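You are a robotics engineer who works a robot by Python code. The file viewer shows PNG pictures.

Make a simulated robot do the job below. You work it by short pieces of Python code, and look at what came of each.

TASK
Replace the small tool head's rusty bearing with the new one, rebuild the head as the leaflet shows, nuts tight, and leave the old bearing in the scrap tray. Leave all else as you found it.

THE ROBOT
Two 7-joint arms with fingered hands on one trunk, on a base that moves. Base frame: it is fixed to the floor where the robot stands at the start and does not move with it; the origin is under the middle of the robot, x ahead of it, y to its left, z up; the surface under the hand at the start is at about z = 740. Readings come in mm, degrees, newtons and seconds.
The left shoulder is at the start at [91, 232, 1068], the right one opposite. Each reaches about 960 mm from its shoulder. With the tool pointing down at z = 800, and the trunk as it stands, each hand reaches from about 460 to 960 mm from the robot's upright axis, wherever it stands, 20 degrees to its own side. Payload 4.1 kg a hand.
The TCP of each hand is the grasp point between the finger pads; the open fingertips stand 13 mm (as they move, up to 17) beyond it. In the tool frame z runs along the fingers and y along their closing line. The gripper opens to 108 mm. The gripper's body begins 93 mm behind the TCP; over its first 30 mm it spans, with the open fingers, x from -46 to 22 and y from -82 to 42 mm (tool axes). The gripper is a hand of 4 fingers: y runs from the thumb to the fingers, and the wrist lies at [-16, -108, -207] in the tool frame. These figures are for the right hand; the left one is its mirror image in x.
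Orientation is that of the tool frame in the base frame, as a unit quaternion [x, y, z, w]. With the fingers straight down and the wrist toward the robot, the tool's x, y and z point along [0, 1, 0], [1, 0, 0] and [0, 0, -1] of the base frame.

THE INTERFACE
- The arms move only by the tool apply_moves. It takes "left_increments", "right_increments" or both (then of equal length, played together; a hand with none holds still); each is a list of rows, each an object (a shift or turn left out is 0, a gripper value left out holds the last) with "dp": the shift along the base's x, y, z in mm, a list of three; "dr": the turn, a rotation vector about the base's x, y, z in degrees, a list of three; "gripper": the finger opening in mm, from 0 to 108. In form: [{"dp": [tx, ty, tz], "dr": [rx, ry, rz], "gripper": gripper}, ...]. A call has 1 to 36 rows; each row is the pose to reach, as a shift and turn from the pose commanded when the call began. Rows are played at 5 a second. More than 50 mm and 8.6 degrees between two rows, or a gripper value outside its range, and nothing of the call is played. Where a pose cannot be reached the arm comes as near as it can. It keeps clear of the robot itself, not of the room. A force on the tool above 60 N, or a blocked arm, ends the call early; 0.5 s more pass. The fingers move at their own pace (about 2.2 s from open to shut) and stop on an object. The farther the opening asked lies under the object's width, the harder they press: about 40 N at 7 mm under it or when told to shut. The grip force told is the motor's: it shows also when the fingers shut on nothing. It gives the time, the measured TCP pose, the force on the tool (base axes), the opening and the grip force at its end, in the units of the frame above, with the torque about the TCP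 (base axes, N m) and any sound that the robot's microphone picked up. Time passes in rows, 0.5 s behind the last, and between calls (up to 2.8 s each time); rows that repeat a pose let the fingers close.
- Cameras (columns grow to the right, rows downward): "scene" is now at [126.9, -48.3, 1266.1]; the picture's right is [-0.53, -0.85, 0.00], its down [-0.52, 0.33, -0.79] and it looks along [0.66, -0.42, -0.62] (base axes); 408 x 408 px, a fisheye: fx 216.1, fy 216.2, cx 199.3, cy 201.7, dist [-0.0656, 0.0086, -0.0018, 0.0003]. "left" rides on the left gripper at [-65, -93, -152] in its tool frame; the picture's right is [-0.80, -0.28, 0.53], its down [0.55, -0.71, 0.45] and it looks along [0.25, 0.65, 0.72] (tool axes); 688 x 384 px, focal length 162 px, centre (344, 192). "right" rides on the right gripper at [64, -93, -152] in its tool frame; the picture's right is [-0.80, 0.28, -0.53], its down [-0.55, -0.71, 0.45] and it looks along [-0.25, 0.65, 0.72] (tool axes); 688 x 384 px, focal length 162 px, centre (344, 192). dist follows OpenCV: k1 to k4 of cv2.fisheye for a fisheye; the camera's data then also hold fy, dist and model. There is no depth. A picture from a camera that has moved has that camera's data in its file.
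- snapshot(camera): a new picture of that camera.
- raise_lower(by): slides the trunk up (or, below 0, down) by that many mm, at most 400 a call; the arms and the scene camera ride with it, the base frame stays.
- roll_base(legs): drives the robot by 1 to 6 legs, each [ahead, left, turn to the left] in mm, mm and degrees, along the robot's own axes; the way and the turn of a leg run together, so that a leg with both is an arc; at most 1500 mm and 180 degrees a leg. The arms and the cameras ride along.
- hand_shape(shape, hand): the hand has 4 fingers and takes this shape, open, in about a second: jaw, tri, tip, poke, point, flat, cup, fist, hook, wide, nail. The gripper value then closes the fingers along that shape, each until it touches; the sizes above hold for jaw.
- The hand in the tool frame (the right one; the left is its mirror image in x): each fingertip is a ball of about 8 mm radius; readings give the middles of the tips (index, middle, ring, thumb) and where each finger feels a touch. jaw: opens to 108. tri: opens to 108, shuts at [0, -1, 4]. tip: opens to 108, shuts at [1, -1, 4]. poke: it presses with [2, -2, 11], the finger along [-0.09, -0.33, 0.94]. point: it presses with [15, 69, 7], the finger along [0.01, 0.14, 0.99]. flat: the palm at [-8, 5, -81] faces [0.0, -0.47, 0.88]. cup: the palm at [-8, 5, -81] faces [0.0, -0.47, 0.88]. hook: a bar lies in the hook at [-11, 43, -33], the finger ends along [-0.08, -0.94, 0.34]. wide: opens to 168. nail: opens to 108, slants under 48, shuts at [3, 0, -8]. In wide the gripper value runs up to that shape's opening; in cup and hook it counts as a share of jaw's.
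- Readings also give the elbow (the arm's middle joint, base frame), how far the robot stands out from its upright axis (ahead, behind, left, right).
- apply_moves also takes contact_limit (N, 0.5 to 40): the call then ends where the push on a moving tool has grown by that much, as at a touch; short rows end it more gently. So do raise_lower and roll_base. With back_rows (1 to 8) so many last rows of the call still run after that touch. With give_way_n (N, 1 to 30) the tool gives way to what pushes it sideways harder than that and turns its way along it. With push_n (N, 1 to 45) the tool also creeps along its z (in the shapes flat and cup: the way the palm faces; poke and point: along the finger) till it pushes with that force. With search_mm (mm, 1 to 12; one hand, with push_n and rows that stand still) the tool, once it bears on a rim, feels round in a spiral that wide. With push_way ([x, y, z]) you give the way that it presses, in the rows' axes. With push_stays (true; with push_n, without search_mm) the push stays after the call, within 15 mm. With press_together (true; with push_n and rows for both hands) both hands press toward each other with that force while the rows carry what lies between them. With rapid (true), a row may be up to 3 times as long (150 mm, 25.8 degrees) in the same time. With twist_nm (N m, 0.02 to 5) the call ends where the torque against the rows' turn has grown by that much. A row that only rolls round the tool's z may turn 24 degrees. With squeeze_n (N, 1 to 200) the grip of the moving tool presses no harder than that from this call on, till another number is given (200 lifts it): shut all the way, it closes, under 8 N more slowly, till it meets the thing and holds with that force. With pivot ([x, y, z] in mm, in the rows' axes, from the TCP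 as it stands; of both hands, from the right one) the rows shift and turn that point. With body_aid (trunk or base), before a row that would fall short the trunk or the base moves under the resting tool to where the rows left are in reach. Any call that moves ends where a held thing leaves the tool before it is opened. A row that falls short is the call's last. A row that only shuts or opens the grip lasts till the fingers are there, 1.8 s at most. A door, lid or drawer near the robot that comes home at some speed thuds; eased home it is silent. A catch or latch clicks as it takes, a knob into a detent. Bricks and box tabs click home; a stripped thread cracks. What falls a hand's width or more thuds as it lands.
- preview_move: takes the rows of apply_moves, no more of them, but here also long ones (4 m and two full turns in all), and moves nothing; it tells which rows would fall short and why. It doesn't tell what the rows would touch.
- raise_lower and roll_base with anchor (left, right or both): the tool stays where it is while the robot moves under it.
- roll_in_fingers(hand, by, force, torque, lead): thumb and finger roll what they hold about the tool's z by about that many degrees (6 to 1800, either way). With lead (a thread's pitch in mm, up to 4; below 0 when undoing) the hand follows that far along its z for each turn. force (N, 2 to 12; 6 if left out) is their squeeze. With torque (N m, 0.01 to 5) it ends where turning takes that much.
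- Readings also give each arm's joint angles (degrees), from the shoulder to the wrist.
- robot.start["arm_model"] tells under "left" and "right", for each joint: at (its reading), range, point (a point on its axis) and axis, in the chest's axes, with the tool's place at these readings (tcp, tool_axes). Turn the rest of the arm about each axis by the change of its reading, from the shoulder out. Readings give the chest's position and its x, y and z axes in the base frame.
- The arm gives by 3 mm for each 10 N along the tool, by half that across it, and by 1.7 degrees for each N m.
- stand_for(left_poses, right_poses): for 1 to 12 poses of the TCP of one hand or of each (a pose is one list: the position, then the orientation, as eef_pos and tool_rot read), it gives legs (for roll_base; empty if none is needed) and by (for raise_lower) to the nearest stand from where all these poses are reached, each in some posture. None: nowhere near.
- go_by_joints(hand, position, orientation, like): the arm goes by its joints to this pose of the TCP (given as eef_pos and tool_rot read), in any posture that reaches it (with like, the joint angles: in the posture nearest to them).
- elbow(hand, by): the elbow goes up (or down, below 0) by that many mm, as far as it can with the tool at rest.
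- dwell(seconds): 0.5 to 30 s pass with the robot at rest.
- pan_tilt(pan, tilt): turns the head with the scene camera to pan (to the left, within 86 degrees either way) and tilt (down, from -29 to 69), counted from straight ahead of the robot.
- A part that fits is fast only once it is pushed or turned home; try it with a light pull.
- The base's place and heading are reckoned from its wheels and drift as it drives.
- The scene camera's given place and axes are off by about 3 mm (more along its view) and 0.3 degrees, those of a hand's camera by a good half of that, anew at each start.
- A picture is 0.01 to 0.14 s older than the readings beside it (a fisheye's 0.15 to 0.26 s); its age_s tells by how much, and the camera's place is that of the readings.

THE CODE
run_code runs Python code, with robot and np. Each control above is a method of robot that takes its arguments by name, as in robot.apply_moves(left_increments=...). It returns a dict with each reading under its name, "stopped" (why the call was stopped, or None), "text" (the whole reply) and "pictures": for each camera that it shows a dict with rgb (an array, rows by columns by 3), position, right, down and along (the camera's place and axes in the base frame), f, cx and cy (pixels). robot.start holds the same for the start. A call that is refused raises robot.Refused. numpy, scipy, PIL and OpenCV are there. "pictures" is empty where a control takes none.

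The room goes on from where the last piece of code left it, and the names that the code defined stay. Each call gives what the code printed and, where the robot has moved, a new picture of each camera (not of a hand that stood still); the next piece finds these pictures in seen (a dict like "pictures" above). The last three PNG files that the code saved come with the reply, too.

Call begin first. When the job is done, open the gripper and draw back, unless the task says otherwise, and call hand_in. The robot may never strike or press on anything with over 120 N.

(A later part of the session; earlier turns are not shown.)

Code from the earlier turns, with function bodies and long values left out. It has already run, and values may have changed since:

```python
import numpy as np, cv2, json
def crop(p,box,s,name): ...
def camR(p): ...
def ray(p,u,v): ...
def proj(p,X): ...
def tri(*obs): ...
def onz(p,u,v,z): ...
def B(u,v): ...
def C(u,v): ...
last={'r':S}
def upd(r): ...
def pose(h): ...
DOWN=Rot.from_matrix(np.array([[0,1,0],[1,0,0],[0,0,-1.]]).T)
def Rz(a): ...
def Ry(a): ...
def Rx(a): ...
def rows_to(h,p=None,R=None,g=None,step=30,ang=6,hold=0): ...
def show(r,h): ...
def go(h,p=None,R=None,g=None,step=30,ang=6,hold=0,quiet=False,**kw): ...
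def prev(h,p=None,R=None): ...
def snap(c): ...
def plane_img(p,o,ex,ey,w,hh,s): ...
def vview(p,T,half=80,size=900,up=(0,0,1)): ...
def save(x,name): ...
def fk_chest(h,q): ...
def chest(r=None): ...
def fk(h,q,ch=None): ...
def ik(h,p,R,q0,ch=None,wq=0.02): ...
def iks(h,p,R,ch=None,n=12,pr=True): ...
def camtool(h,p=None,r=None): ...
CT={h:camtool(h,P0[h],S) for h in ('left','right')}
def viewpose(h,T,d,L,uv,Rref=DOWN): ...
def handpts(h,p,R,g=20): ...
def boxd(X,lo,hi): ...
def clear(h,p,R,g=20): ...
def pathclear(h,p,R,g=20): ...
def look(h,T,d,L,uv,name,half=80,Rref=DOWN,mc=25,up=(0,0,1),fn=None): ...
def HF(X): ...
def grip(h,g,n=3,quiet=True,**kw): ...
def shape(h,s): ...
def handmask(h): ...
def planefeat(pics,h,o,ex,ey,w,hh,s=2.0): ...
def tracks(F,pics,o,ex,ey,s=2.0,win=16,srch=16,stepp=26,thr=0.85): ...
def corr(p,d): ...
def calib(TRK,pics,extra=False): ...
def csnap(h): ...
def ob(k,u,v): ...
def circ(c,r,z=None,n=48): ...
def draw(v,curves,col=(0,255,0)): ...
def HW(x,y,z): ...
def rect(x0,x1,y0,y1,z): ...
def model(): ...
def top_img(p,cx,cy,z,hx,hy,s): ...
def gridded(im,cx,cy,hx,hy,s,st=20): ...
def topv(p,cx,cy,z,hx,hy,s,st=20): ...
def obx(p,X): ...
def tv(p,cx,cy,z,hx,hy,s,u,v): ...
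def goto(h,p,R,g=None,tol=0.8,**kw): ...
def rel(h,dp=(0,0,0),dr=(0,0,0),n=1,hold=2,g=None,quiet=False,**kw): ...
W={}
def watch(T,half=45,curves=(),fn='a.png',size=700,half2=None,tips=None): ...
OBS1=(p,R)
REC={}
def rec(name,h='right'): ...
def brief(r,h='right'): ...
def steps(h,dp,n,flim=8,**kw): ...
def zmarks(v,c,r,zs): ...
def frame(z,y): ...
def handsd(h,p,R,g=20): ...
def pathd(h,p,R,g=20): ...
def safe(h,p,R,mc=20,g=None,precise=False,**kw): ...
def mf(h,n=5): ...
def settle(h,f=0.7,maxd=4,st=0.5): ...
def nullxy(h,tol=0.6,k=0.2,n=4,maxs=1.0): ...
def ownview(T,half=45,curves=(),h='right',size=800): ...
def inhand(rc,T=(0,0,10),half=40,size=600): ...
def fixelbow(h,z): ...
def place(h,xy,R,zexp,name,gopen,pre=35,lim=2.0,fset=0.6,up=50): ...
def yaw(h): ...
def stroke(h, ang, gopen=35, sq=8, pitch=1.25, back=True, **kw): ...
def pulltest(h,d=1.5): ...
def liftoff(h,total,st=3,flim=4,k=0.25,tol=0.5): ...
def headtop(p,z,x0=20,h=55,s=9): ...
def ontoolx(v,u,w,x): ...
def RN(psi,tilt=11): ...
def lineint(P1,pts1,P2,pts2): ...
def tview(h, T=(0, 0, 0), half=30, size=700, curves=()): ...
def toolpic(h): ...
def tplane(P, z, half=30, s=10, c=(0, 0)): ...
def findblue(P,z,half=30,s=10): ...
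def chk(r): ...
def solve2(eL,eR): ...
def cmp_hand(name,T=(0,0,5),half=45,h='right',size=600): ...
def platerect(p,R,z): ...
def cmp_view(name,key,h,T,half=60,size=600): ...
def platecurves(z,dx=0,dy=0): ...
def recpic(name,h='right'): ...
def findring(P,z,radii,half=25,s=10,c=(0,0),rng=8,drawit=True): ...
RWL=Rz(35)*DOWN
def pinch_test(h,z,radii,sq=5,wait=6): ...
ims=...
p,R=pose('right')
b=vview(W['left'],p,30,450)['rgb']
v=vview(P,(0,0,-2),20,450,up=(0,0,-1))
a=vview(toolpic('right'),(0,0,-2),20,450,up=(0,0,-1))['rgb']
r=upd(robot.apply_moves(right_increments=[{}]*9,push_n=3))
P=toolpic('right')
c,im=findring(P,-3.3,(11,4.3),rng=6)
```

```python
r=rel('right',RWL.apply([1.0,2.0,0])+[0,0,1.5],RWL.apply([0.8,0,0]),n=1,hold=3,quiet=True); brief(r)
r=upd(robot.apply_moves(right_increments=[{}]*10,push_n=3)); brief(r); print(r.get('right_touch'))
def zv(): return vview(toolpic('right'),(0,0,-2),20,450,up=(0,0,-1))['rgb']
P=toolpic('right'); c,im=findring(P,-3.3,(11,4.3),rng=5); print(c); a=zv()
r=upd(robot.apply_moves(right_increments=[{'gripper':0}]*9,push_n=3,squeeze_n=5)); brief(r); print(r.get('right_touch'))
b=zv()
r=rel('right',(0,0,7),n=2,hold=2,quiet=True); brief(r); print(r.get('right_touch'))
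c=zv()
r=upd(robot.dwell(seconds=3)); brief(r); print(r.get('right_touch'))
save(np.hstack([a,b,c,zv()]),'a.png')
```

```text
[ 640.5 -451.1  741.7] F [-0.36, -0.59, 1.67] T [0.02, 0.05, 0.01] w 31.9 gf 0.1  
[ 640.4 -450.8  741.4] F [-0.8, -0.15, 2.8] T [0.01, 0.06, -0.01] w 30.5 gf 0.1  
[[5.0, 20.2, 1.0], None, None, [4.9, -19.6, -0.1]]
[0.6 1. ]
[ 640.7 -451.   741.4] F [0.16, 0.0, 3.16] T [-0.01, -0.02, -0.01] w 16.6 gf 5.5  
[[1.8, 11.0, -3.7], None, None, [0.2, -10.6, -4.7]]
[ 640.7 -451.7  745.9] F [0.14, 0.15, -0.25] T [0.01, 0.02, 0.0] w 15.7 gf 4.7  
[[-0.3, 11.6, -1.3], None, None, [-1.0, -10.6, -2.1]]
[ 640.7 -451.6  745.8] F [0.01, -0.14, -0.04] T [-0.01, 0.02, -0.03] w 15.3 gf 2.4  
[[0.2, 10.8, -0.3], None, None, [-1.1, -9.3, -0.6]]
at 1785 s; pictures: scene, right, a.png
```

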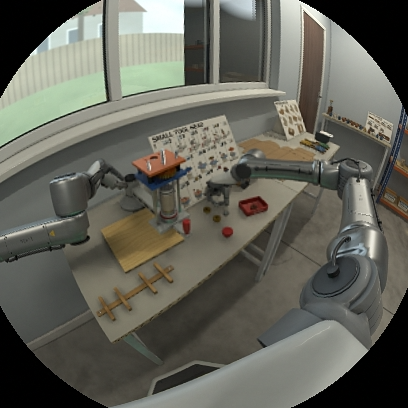

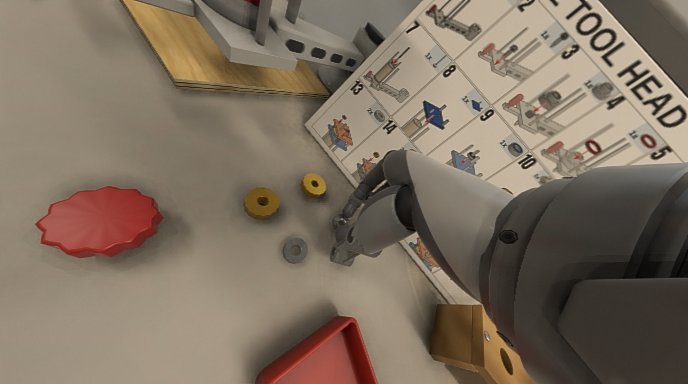

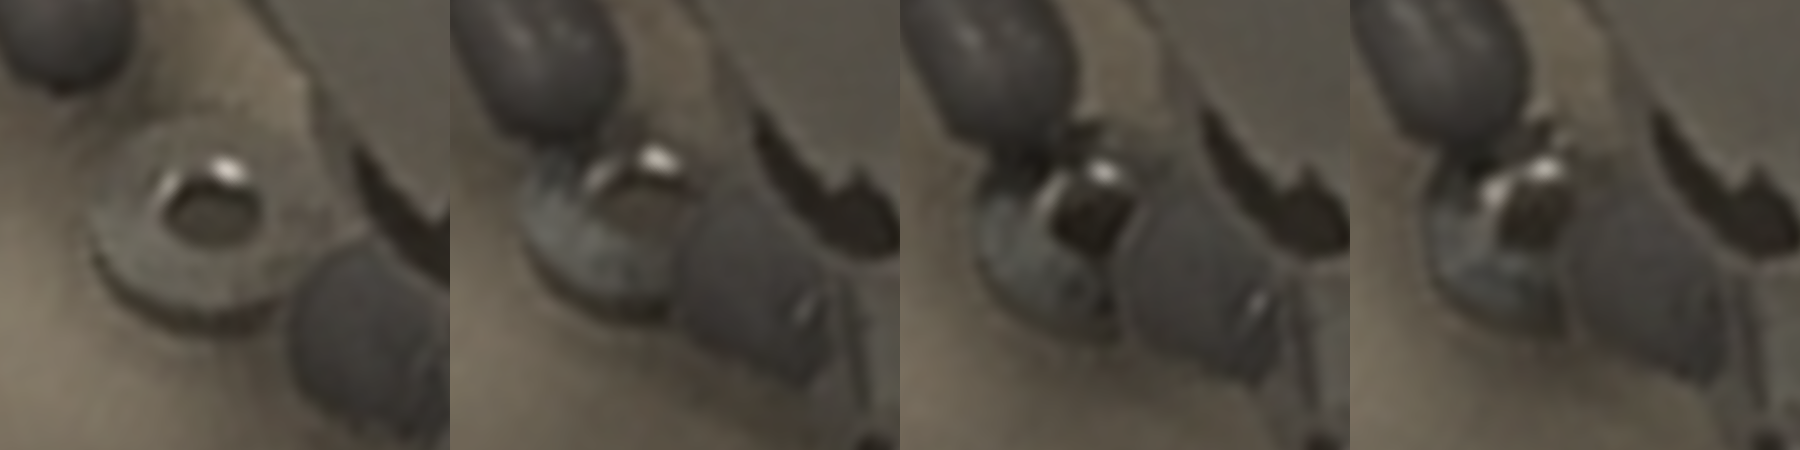

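```python
Rw=pose('right')[1]
chk(go('right',[635,-440,830],Rw,step=14,quiet=True))
chk(go('right',[600,-370,1075],Rw,step=17,quiet=True))
chk(go('right',[588,-189,1075],Rw,step=16,quiet=True))
r=chk(go('right',[588,-189,1040],Rw,step=12,hold=2,quiet=True)); brief(r); print(r.get('right_touch'))
watch([588.2,-188.6,1035],half=22)
```

```text
[ 589.6 -189.8 1041. ] F [0.06, -0.19, -0.42] T [-0.03, 0.02, 0.0] w 14.8 gf 3.2  
[[1.5, 10.7, 0.3], None, None, [-0.4, -10.4, -2.3]]
at 1795 s; pictures: scene, right, a.png
```

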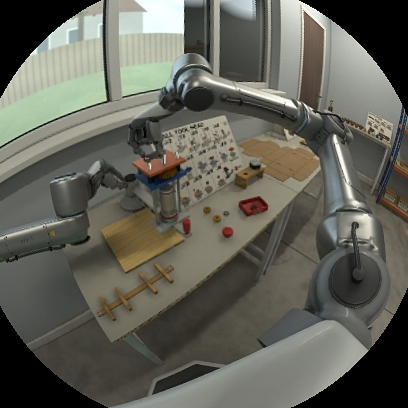

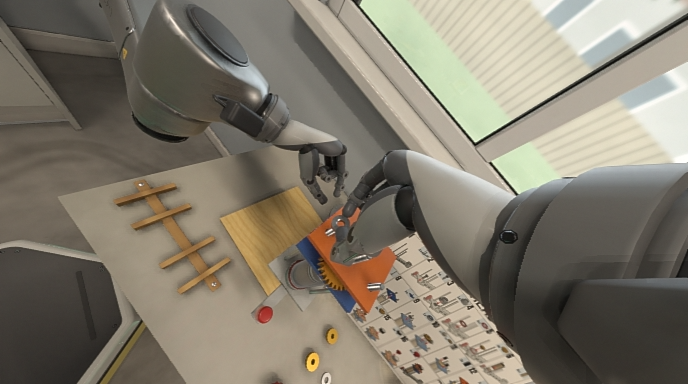

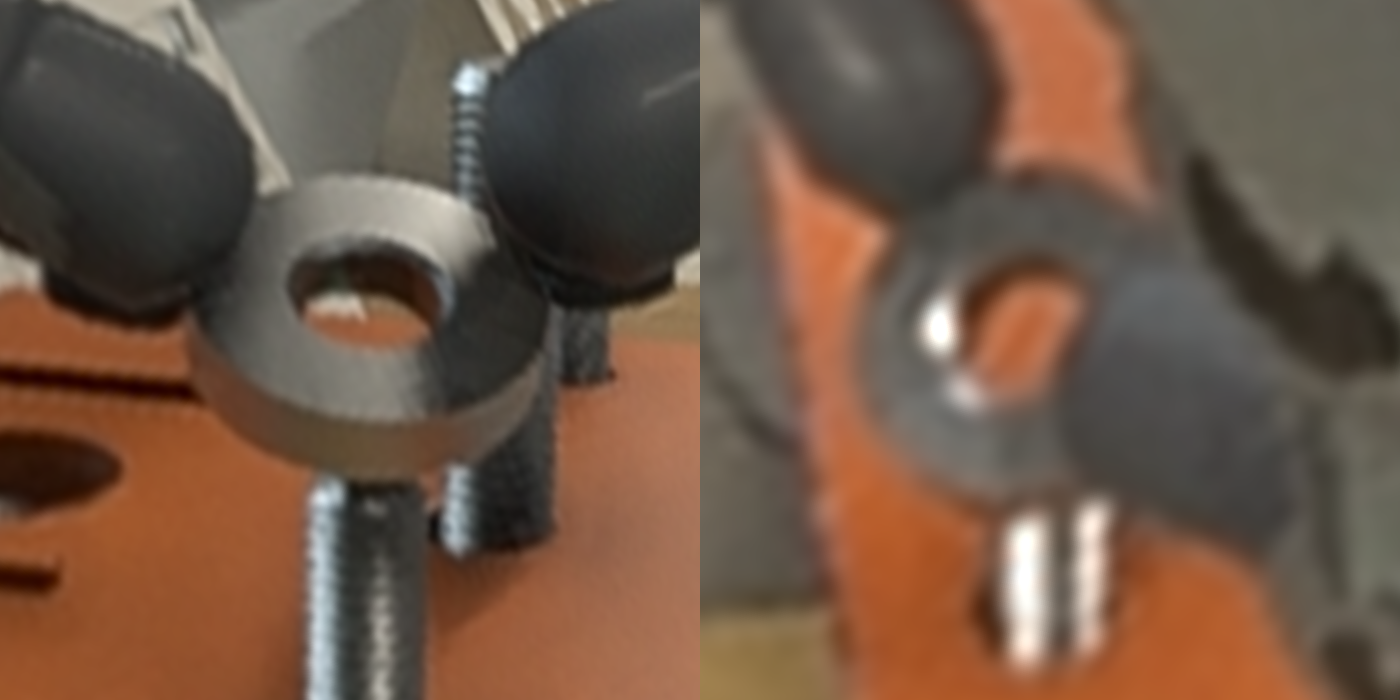

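```python
vl,vr=W['leftv'],W['rightv']
ct,e=tri((vl,369,298),(vr,325,330)); print(ct,e)
sb,e=tri((vl,366.5,700),(vr,355,615)); print('stud low',sb,e)
p,R=pose('right')
def wcurves(ct,th):
    Q=R*Ry(th); a=np.linspace(0,2*np.pi,49); ring=np.c_[np.cos(a),np.sin(a),0*a]
    return [ct+Q.apply(ring*11),ct+Q.apply(ring*4.5),ct+Q.apply(ring*11+[0,0,5])], ct+Q.apply([0,0,2.5])
out=[]
for th in (-26,):
    cs,mid=wcurves(ct,th); print(th,mid)
    # stud axis from the two vertical image lines
    n1=np.cross(ray(vl,366.5,700)[1],ray(vl,366.5,500)[1]); n2=np.cross(ray(vr,355,615)[1],ray(vr,357,520)[1])
    xy=np.linalg.solve([n1[:2],n2[:2]],[n1@vl['position']-n1[2]*1025,n2@vr['position']-n2[2]*1025]); print('stud',xy,'shift',xy-mid[:2])
    cs+= [circ([*xy,1028],4),circ([*xy,1006.3],4.75)]
    out.append(np.hstack([draw(vl,cs),draw(vr,cs)]))
save(np.vstack(out),'a.png')
```

```text
[ 586.3 -187.1 1039.1] [0.2, 0.2]
stud low [ 586.  -188.9 1010.1] [1.3, 1.3]
-26 [ 587.  -188.  1036.9]
stud [ 587.3 -189.2] shift [ 0.3 -1.2]
at 1795 s; pictures: a.png
```

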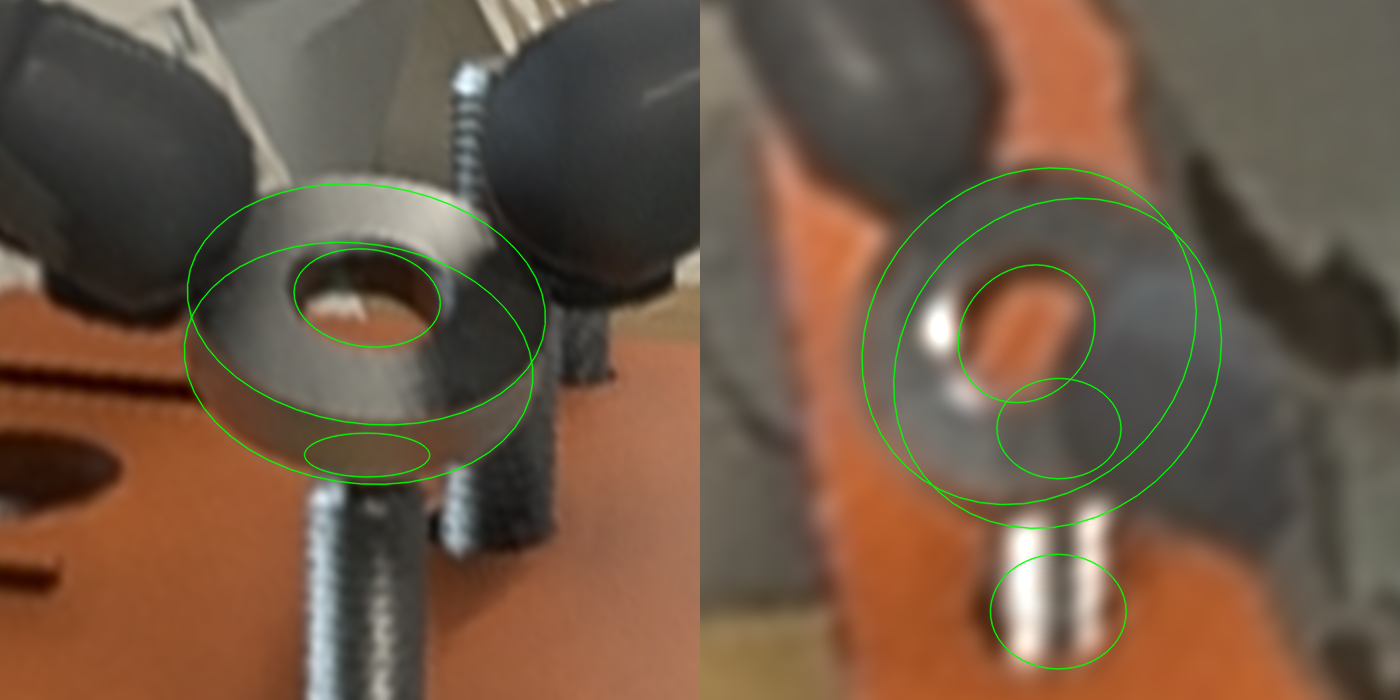

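```python
r=chk(rel('right',(0.6,-1.6,-2),n=1,hold=1,quiet=True))
r=rel('right',(0,0,-7),n=7,hold=2,contact_limit=1.5,quiet=True); brief(r); print(r.get('right_touch'))
watch([588.2,-188.6,1030],half=22)
```

```text
[ 589.5 -189.7 1030.7] F [-0.02, 0.18, 0.18] T [-0.01, -0.03, 0.01] w 14.8 gf 2.9  
[[1.8, 11.1, 0.0], None, None, [1.0, -10.7, -0.7]]
at 1797 s; pictures: scene, right, a.png
```

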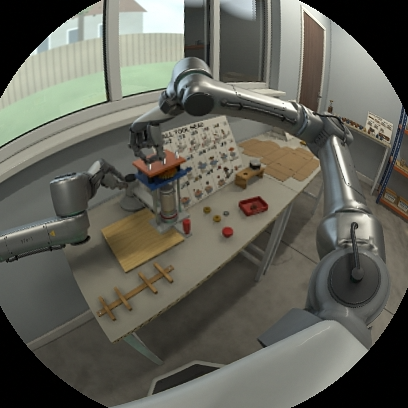

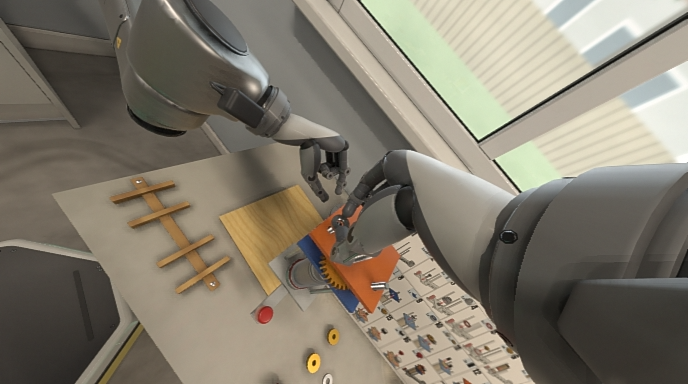

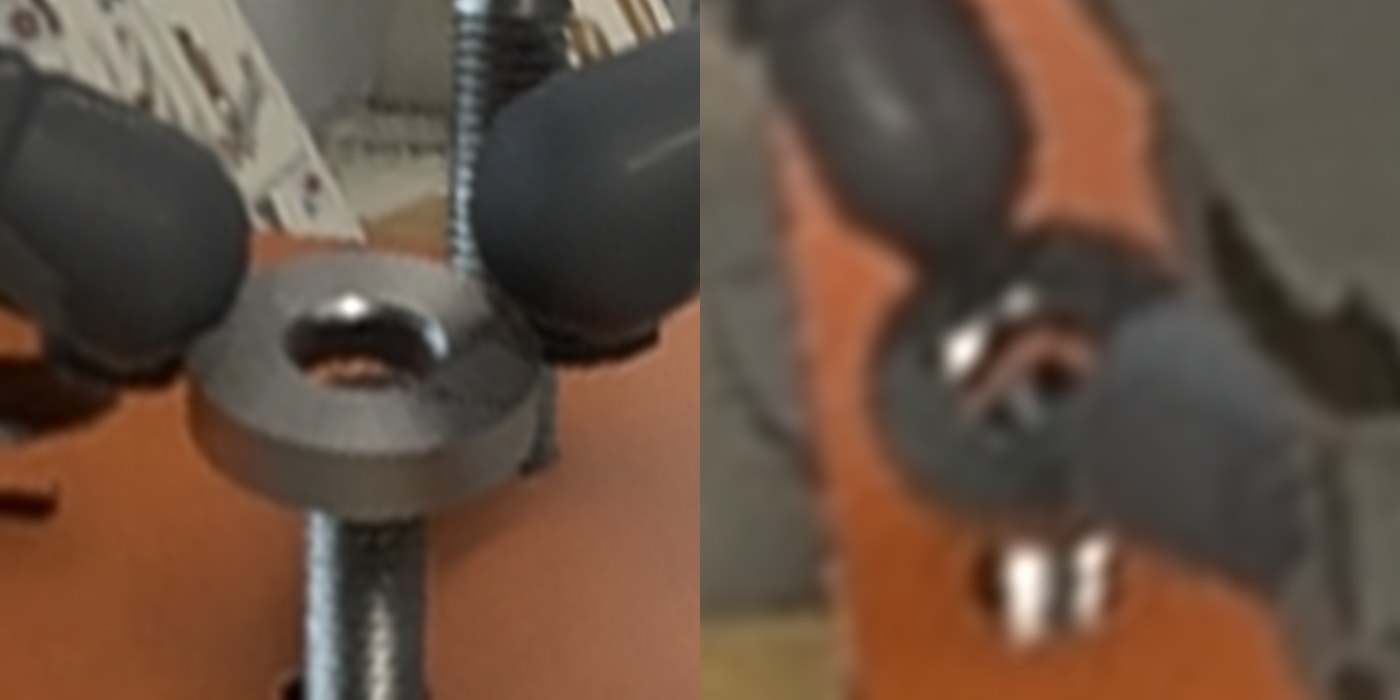

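```python
r=rel('right',(0,0,-6),n=6,hold=2,contact_limit=1.5,quiet=True); brief(r); print(r.get('right_touch'))
watch([588.2,-188.6,1026],half=22)
```

```text
[ 590.3 -191.4 1027.2] F [-0.3, -0.8, 0.0] T [0.02, 0.02, 0.0] w 14.3 gf 2.6 stopped in row 5 (right hand): the force on the tool changed by as much as was asked; the commanded pose now lies on the row's line, as far along as the tool got 
[[1.2, 11.5, -0.2], None, None, [1.5, -10.2, -0.6]]
at 1799 s; pictures: scene, right, a.png
```

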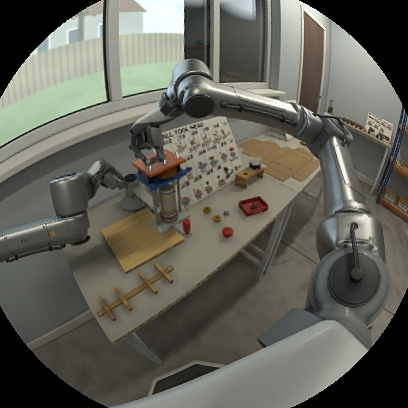

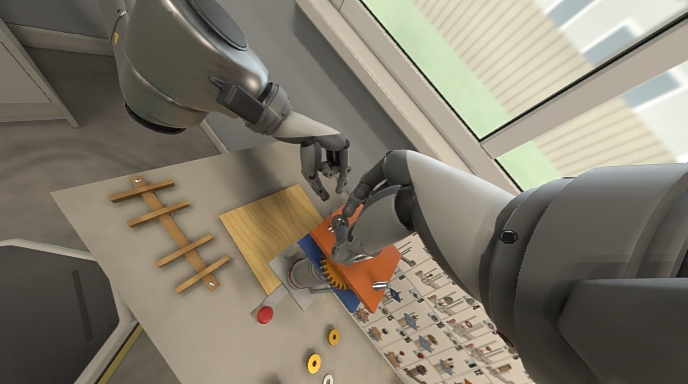

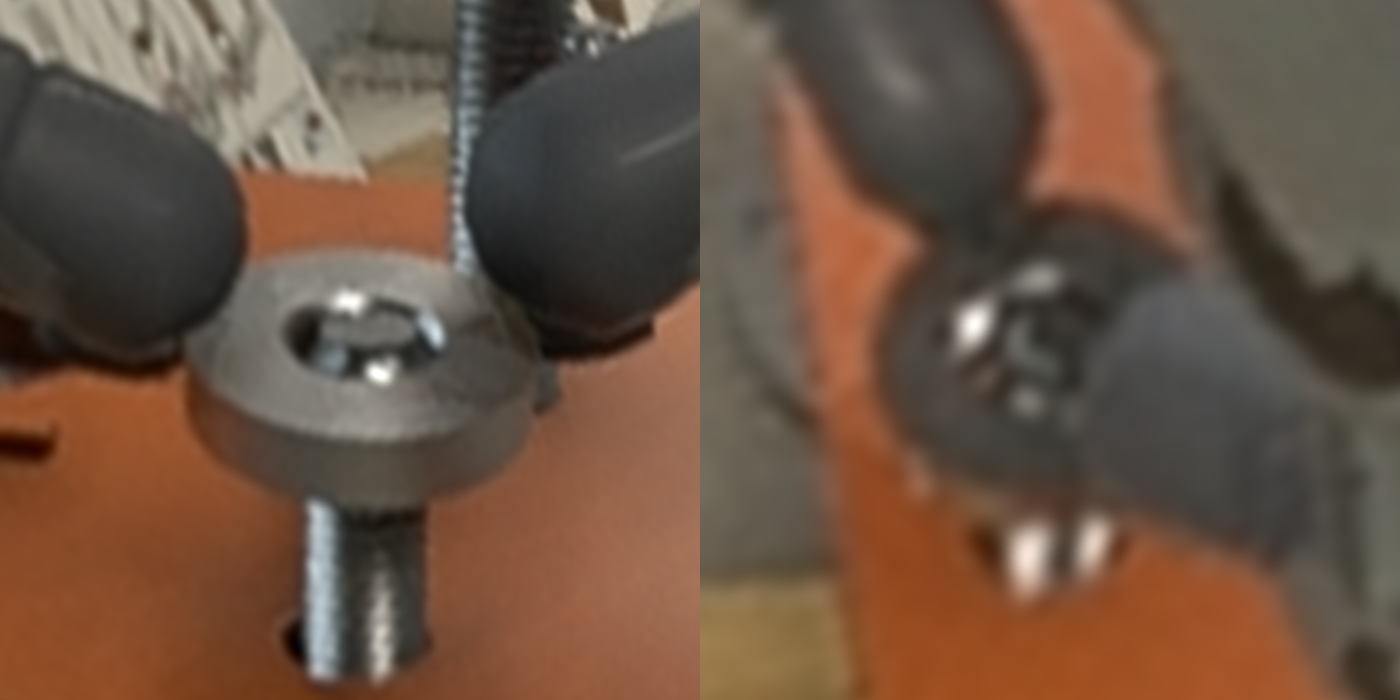

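```python
r=rel('right',(0,-0.3,-17),n=11,hold=2,contact_limit=2.2,quiet=True); brief(r); print(r.get('right_touch'))
watch([588.2,-188.6,1014],half=26)
```

```text
[ 589.5 -191.7 1011.3] F [0.11, 0.08, 0.13] T [0.0, 0.01, 0.01] w 14.3 gf 2.8  
[[3.3, 11.0, 0.7], None, None, [1.5, -9.8, -1.0]]
at 1801 s; pictures: scene, right, a.png
```

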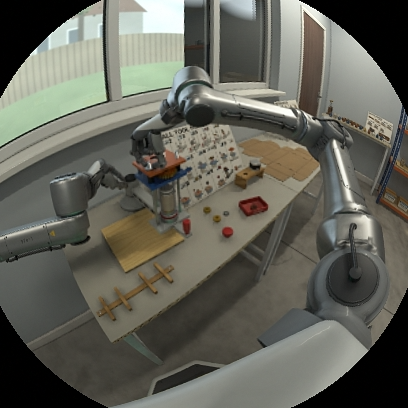

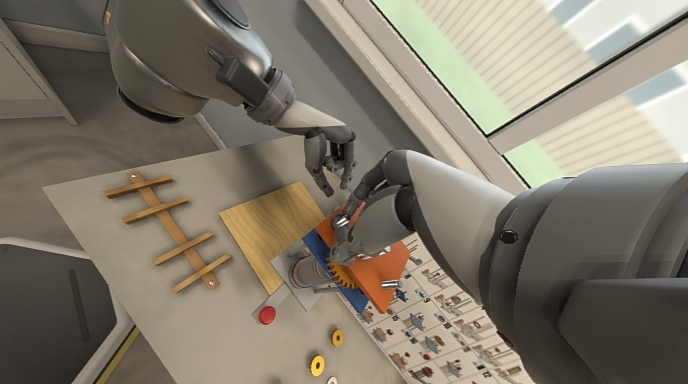

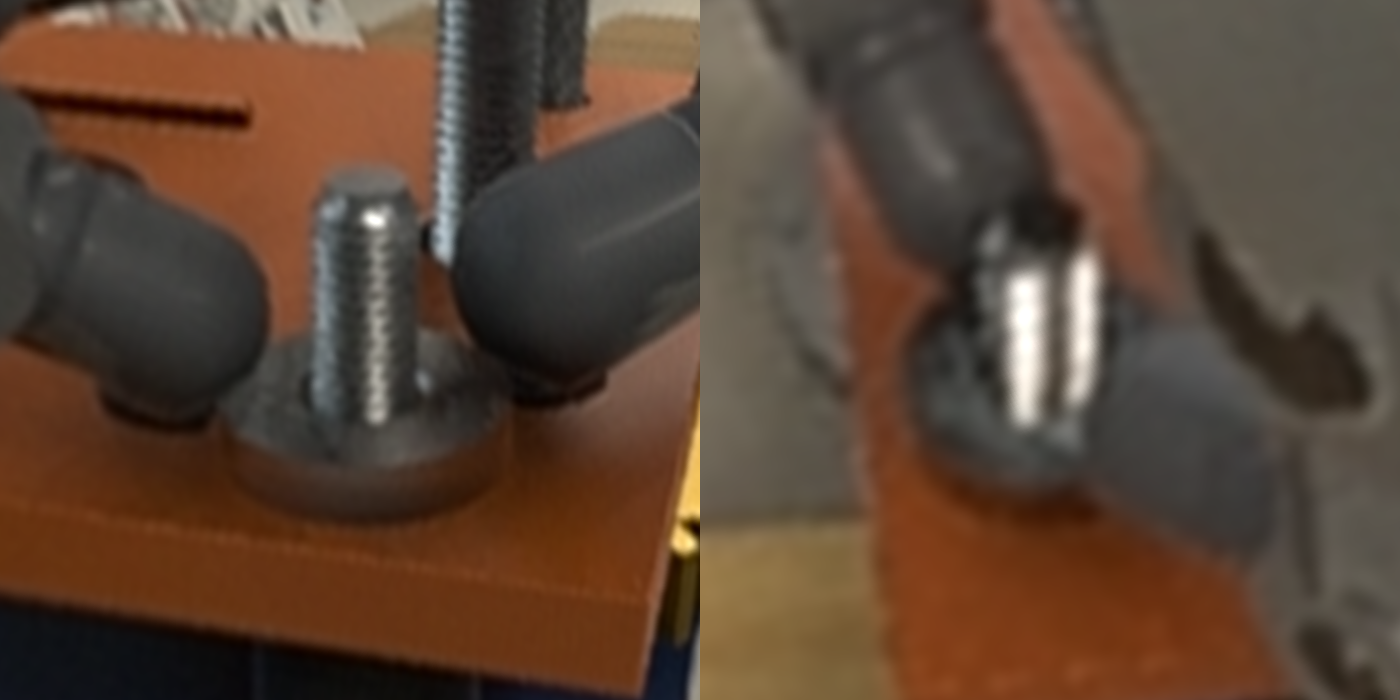

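```python
r=grip('right',28,n=5); brief(r)
r=rel('right',(0,0,30),n=5,hold=1,contact_limit=2.5,quiet=True); brief(r); chk(r)
r=rel('right',(0,0,45),n=3,hold=1,quiet=True); chk(r)
W['left']=csnap('left'); a=vview(W['left'],[592,-205,1015],40,500)['rgb']
RWR=Rz(20)*DOWN*Rx(-1.2)
safe('right',[590,-400,1080],RWR,mc=5)
grip('right',31,n=3)
safe('right',[580.5,-450.4,790],RWR,mc=5)
goto('right',[580.5,-450.4,750],RWR)
P=toolpic('right'); c,im=findring(P,pose('right')[0][2]-745.0,(11,4.3)); print(c); save(np.hstack([a,im]),'a.png')
```

```text
[ 589.6 -191.8 1011.3] F [-0.06, -0.06, -0.01] T [-0.03, -0.03, 0.01] w 27.6 gf 0.0  
[ 590.2 -192.2 1042.6] F [0.3, 0.4, 0.3] T [-0.01, 0.01, 0.03] w 27.6 gf 0.1  
right pos [ 589.6 -401.7 1080.6] rv [ 0.3 -1.1 20.2] F [0.0, -0.2, 0.0] T [-0.02, 0.0, 0.02] w 27.7 gf 0.0 stop None t 1808.1
    right joints allow a turn about the tool's z of: [180.0, -100.0]
right pos [ 581.3 -449.9  788.5] rv [ 0.2 -1.5 20.2] F [-0.4, 0.3, -0.5] T [-0.01, 0.02, 0.0] w 31.4 gf 0.1 stop None t 1811.4
    right joints allow a turn about the tool's z of: [140.0, -190.0]
right pos [ 581.  -450.3  749.3] rv [ 0.3 -1.1 20.2] F [-0.6, 0.1, 0.0] T [0.01, -0.01, 0.03] w 31.4 gf 0.0 stop None t 1813.8
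    left_mean force: [0.28, -0.32, -0.5] | right_mean force: [0.02, 0.13, 0.37] | right joints allow a turn about the tool's z of: [140.0, 0.0]
[0.4 1.2]
at 1814 s; pictures: scene, right, a.png
```

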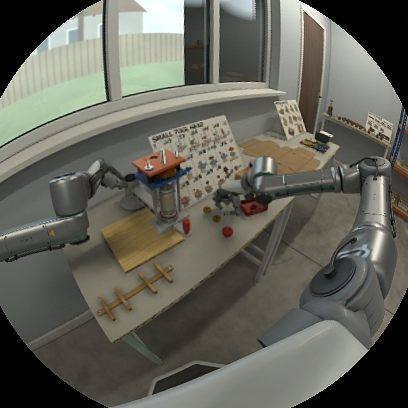

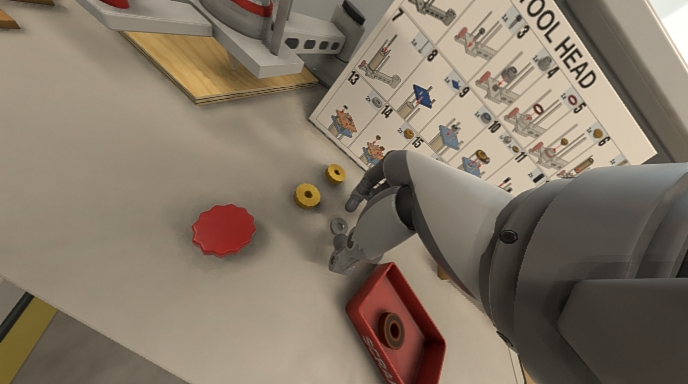

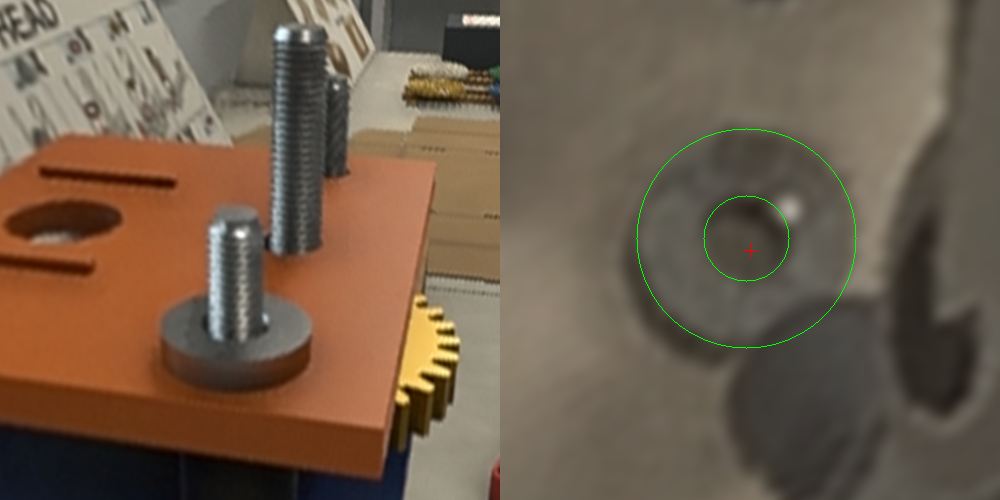

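```python
print(last['r']['right_joint angles'],last['r']['right_elbow'],REC['washR_table']['r']['right_joint angles'],REC['washR_free']['r']['right_joint angles'])
OBS4=(OBS1[0]+[118,-12,0],OBS1[1])
print(clear('left',*OBS4,15)); 
safe('left',OBS4[0],OBS4[1],mc=10,precise=True)
W['left']=csnap('left'); print(W['left']['position'])
save(vview(W['left'],[603.9,-274.7,1030],45,700)['rgb'],'a.png')
for p in ([590,-420,900],[603.9,-274.7,1060]): prev('right',p,Rz(-8)*DOWN)
```

```text
[38.2, 92.5, -60.3, 116.9, 64.4, -30.6, 29.5] [176.6, -610.6, 1073.9] [41.6, 92.8, -64.2, 116.9, 64.6, -30.7, 30.0] [81.9, 78.1, -55.2, 126.8, 74.4, -89.2, 74.9]
{'head': 62, 'top': 88, 'handle': 81, 'table': 172, 'leaf': 115}
left pos [ 786.8 -138.3  950.9] rv [-40.  -17.6  -4.6] F [0.0, -0.1, -0.3] T [-0.01, 0.02, 0.01] w 15.1 gf 0.1 stop None t 1817.0
    left_mean force: [-0.08, -0.28, 0.24] | right_mean force: [0.14, -0.34, 0.18] | left joints allow a turn about the tool's z of: [100.0, -110.0]
[ 652.   -92.1 1072.5]
every row is in reach
right fingertips at the last pose, as now bent (base frame): [[614.0, -422.0, 907.0], [586.0, -428.0, 950.0], [579.0, -445.0, 959.0], [567.0, -416.0, 908.0]]
every row is in reach
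right fingertips at the last pose, as now bent (base frame): [[628.0, -277.0, 1067.0], [600.0, -283.0, 1110.0], [593.0, -300.0, 1119.0], [581.0, -271.0, 1068.0]]
at 1817 s; pictures: scene, left, a.png
```

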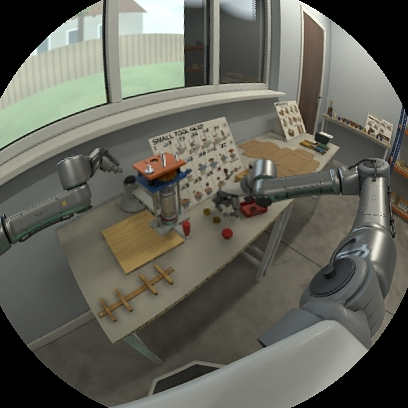

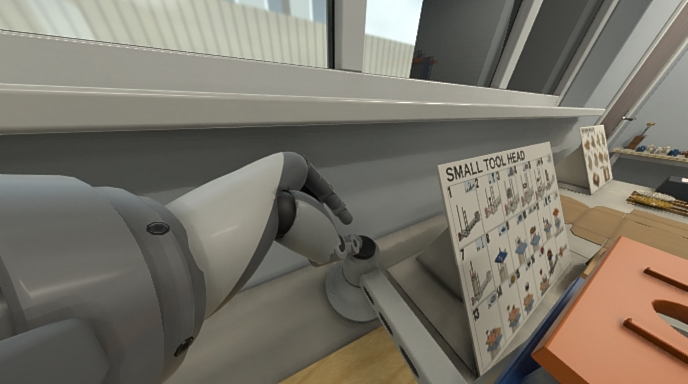

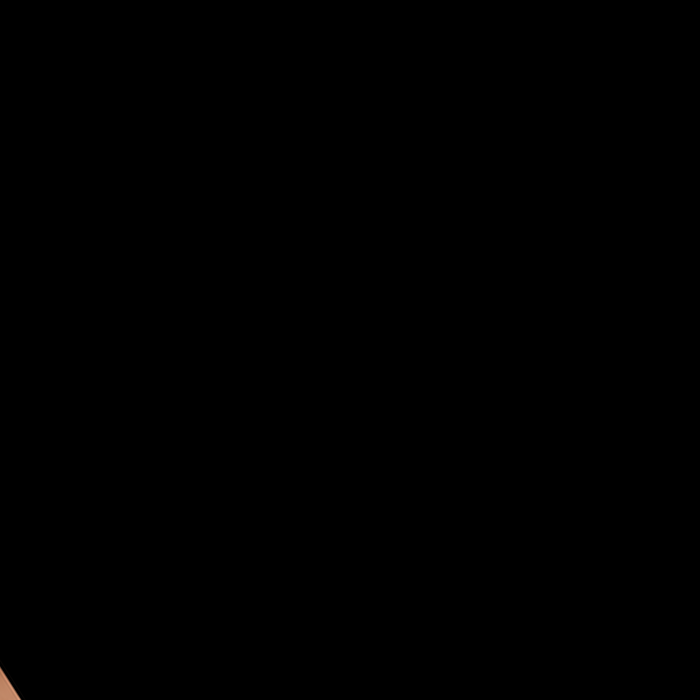

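```python
cam=np.array([652,-100,1075.])
for a in (-25,-32,-40):
    Rn=Rz(a)*OBS1[1]; pn=cam-Rn.apply(CT['left'][0]); M=CT['left'][1]
    c=M@Rn.inv().apply(np.array([603.9,-274.7,1035])-cam); print(a,pn,clear('left',pn,Rn,15),344+162*c[0]/c[2],192+162*c[1]/c[2]); prev('left',pn,Rn)
Rn=Rz(-34)*OBS1[1]; OBS4=(cam-Rn.apply(CT['left'][0]),Rn)
print(handsd('right',[603.9,-274.7,1010],Rz(-8)*DOWN,20))
safe('left',OBS4[0],OBS4[1],mc=12,precise=True)
print(handsd('right',[603.9,-274.7,1010],Rz(-8)*DOWN,20))
W['left']=csnap('left'); print(W['left']['position'])
save(vview(W['left'],[603.9,-274.7,1030],45,700)['rgb'],'a.png')
```

```text
-25 [ 756.8 -198.8  949.7] {'head': 55, 'top': 72, 'handle': 63, 'table': 173, 'leaf': 60} 636.3366135784439 195.31470575919064
every row is in reach
left fingertips at the last pose, as now bent (base frame): [[769.0, -208.0, 950.0], [760.0, -157.0, 978.0], [765.0, -138.0, 972.0], [742.0, -195.0, 941.0]]
-32 [ 744.  -210.8  949.7] {'head': 45, 'top': 62, 'handle': 63, 'table': 173, 'leaf': 55} 574.1218981577641 180.12528655778704
every row is in reach
left fingertips at the last pose, as now bent (base frame): [[755.0, -222.0, 950.0], [752.0, -170.0, 978.0], [760.0, -152.0, 972.0], [730.0, -205.0, 941.0]]
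-40 [ 727.7 -222.5  949.7] {'head': 33, 'top': 50, 'handle': 63, 'table': 173, 'leaf': 56} 522.0294455231702 168.43983070104997
every row is in reach
left fingertips at the last pose, as now bent (base frame): [[737.0, -235.0, 950.0], [741.0, -183.0, 978.0], [752.0, -166.0, 972.0], [714.0, -215.0, 941.0]]
137.5984798565677
left pos [ 740.4 -215.4  950.7] rv [-43.9  -4.7 -36.6] F [-0.6, 0.2, 0.0] T [0.05, 0.01, 0.04] w 15.1 gf 0.1 stop None t 1820.3
    left_mean force: [0.41, 0.09, 0.55] | right_mean force: [-0.04, 0.39, 0.19] | left joints allow a turn about the tool's z of: [50.0, -90.0]
115.61891629238573
[ 654.8 -103.7 1074.8]
at 1820 s; pictures: scene, left, a.png
```

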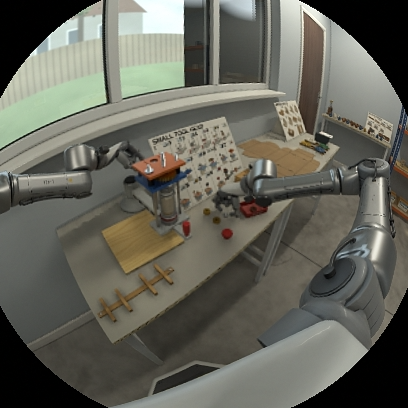

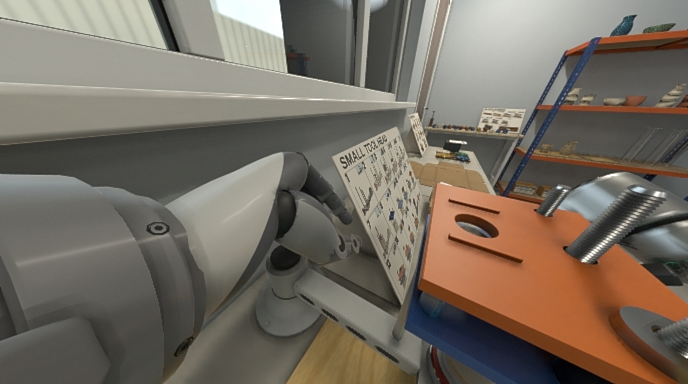

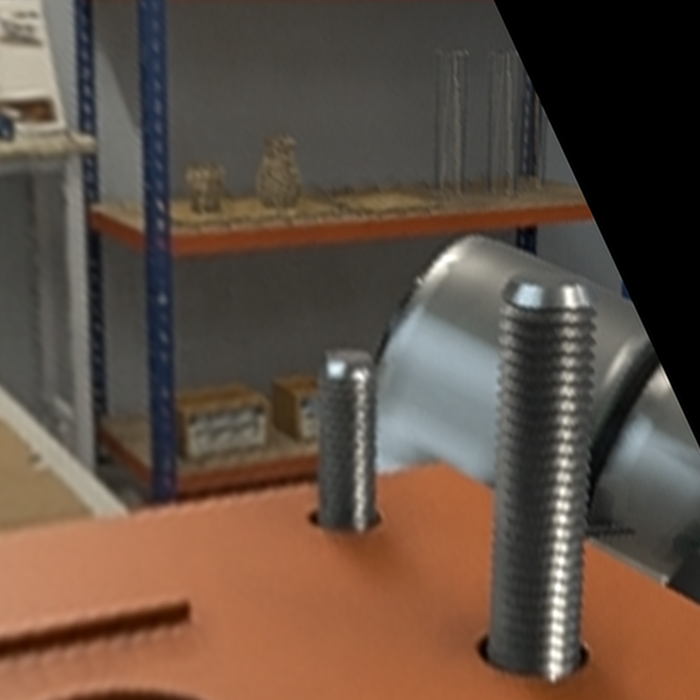

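```python
p,R=pose('right')
r=rel('right',R.apply([0.7,0.0,0])+[0,0,-5.5],n=3,hold=2,quiet=True,contact_limit=3); brief(r)
r=upd(robot.apply_moves(right_increments=[{}]*11,push_n=3)); brief(r); print(r.get('right_touch'))
P=toolpic('right'); c,im=findring(P,-3.3,(11,4.3),rng=5); print(c); a=zv()
assert abs(c[0]+0.3)<1.3 and abs(c[1]-1)<2
r=upd(robot.apply_moves(right_increments=[{'gripper':0}]*9,push_n=3,squeeze_n=5)); brief(r); print(r.get('right_touch'))
b=zv()
r=rel('right',(0,0,7),n=2,hold=2,quiet=True); brief(r); print(r.get('right_touch'))
c=zv()
r=upd(robot.dwell(seconds=3)); brief(r); print(r.get('right_touch'))
save(np.hstack([a,b,c,zv()]),'a.png')
```

```text
[ 581.3 -448.9  743.6] F [-0.05, -0.29, 0.04] T [0.01, 0.0, 0.0] w 31.4 gf 0.0  
[ 582.  -449.3  740.7] F [0.2, -0.25, 2.7] T [0.04, -0.02, 0.0] w 30.0 gf 0.1  
[[4.2, 20.9, 2.5], None, None, [4.7, -19.6, 1.0]]
[-1.2  1. ]
[ 582.1 -449.2  740.7] F [0.36, 0.43, 2.92] T [0.01, 0.02, 0.0] w 15.0 gf 4.9  
[[0.9, 11.3, -5.2], None, None, [-1.6, -9.9, -3.9]]
[ 581.5 -449.4  746.8] F [-0.23, 0.04, 0.0] T [-0.03, -0.02, -0.01] w 13.6 gf 2.6  
[[0.2, 11.8, -0.5], None, None, [-2.4, -9.6, -1.1]]
[ 581.5 -449.3  746.8] F [0.0, 0.15, -0.24] T [-0.01, 0.02, -0.01] w 13.6 gf 3.5  
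[[-0.4, 11.7, -0.7], None, None, [-1.7, -9.4, -0.7]]
at 1830 s; pictures: scene, right, a.png
```

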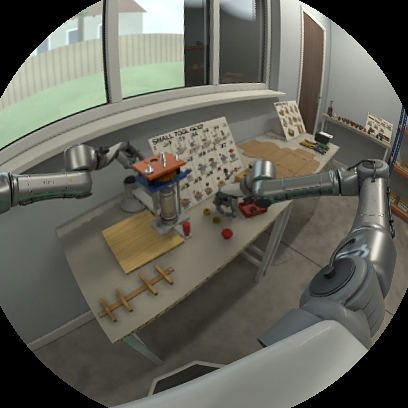

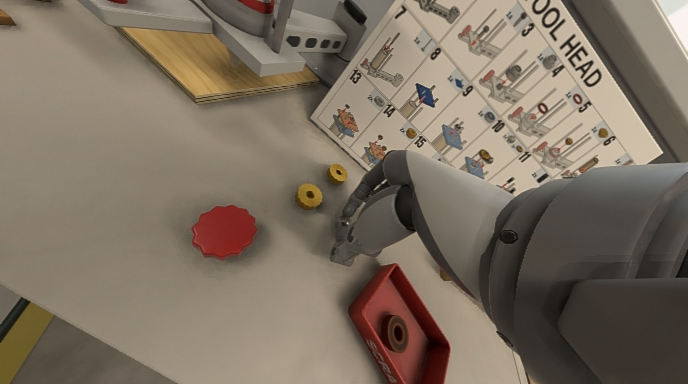

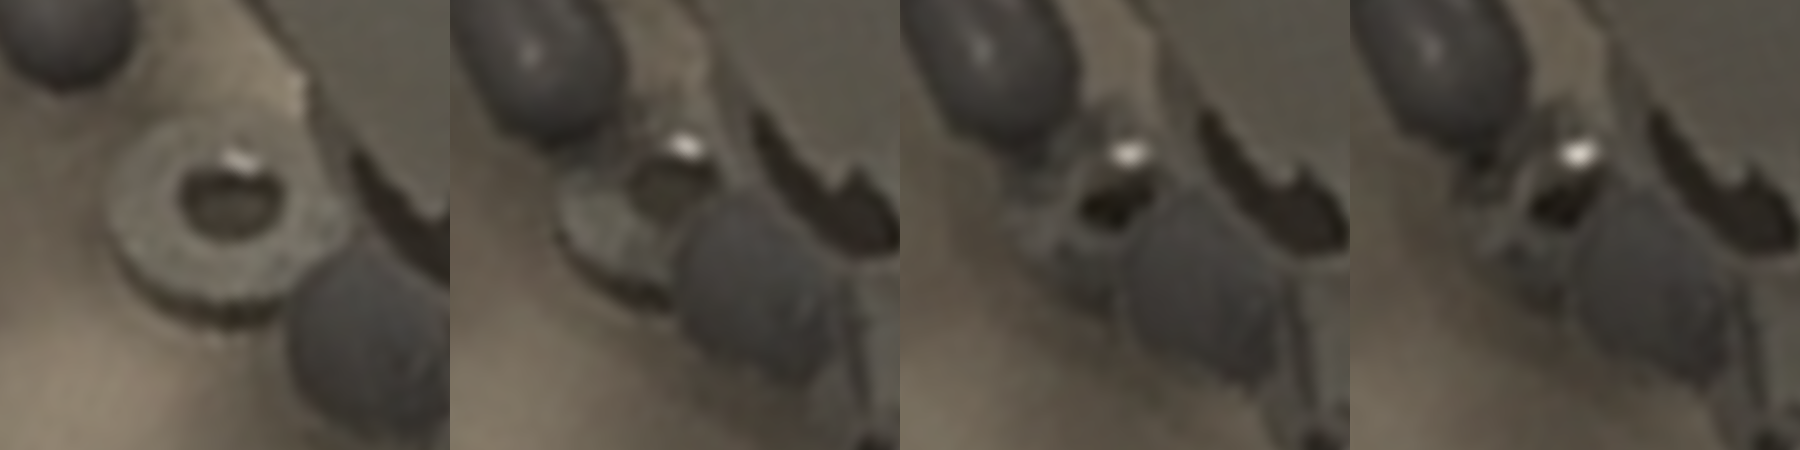

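```python
RW8=Rz(-8)*DOWN*Rx(-1.2)
chk(go('right',[582,-445,830],RWR,step=14,quiet=True))
chk(go('right',[595,-390,1070],Rz(0)*DOWN*Rx(-1.2),step=16,quiet=True))
chk(go('right',[604,-275,1065],RW8,step=14,quiet=True))
r=chk(go('right',[604,-275,1039],RW8,step=12,hold=2,quiet=True)); brief(r); print(r.get('right_touch'))
watch([603.9,-274.7,1034],half=22)
```

```text
[ 604.8 -277.7 1039.3] F [0.02, -0.53, -0.25] T [-0.03, 0.03, 0.0] w 13.6 gf 3.1  
[[0.3, 11.6, -0.3], None, None, [-2.2, -10.6, -1.1]]
at 1839 s; pictures: scene, right, a.png
```

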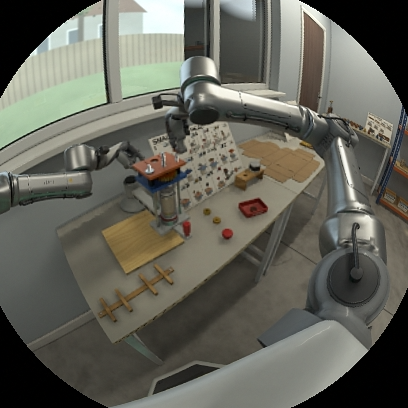

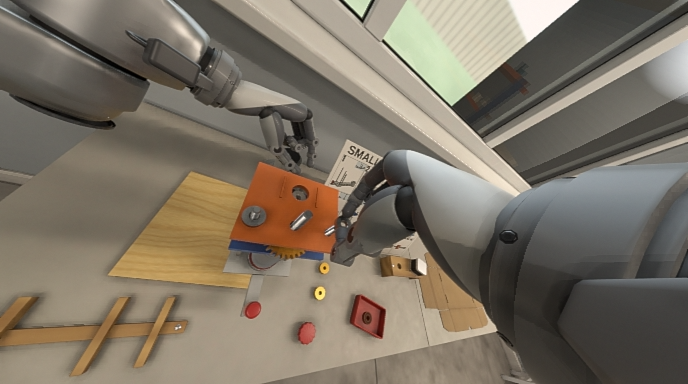

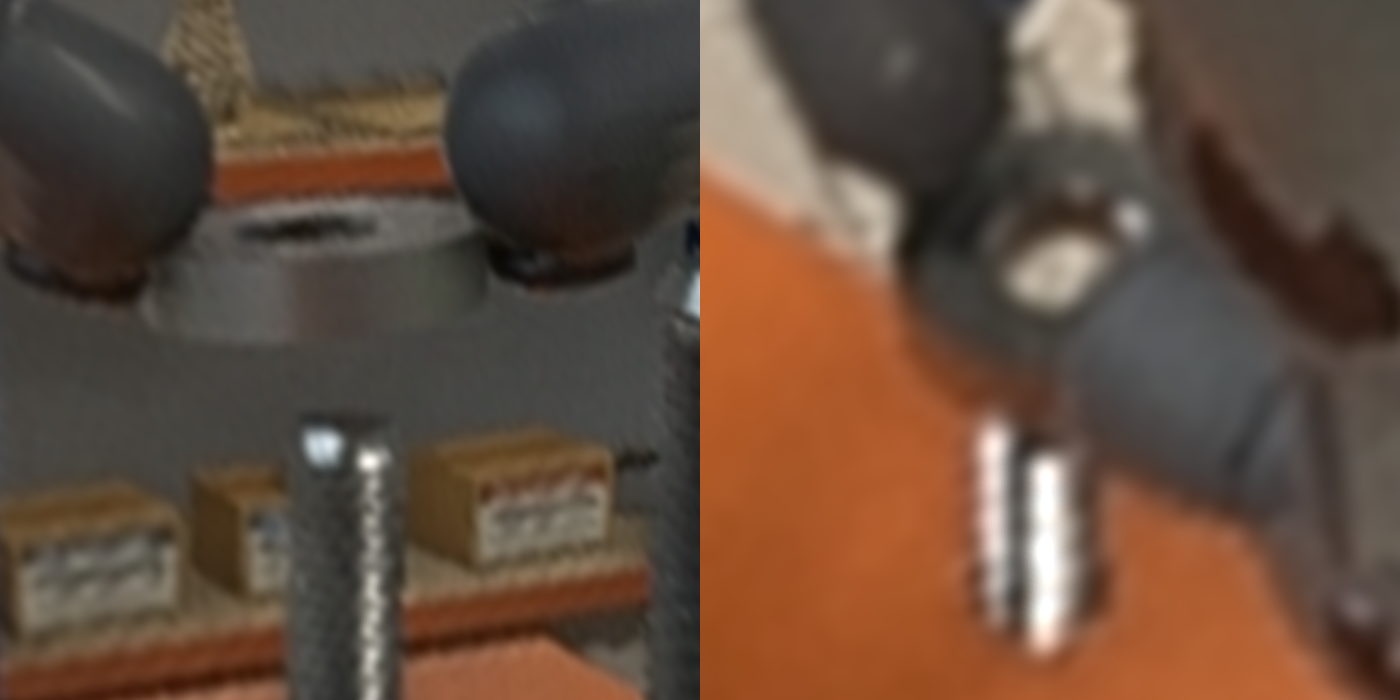

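```python
d=solve2(1.9,-1.9)
r=chk(rel('right',d+[0,0,-4],n=2,hold=3,quiet=True)); brief(r)
watch([603.9,-274.7,1032],half=22)
```

```text
axes [[-0.96, 0.29], [-0.67, -0.75]] shift [-1.   3.4]
[ 604.3 -273.7 1033.6] F [-0.14, 0.15, -0.05] T [0.0, -0.02, -0.02] w 13.4 gf 3.3
at 1841 s; pictures: scene, right, a.png
```

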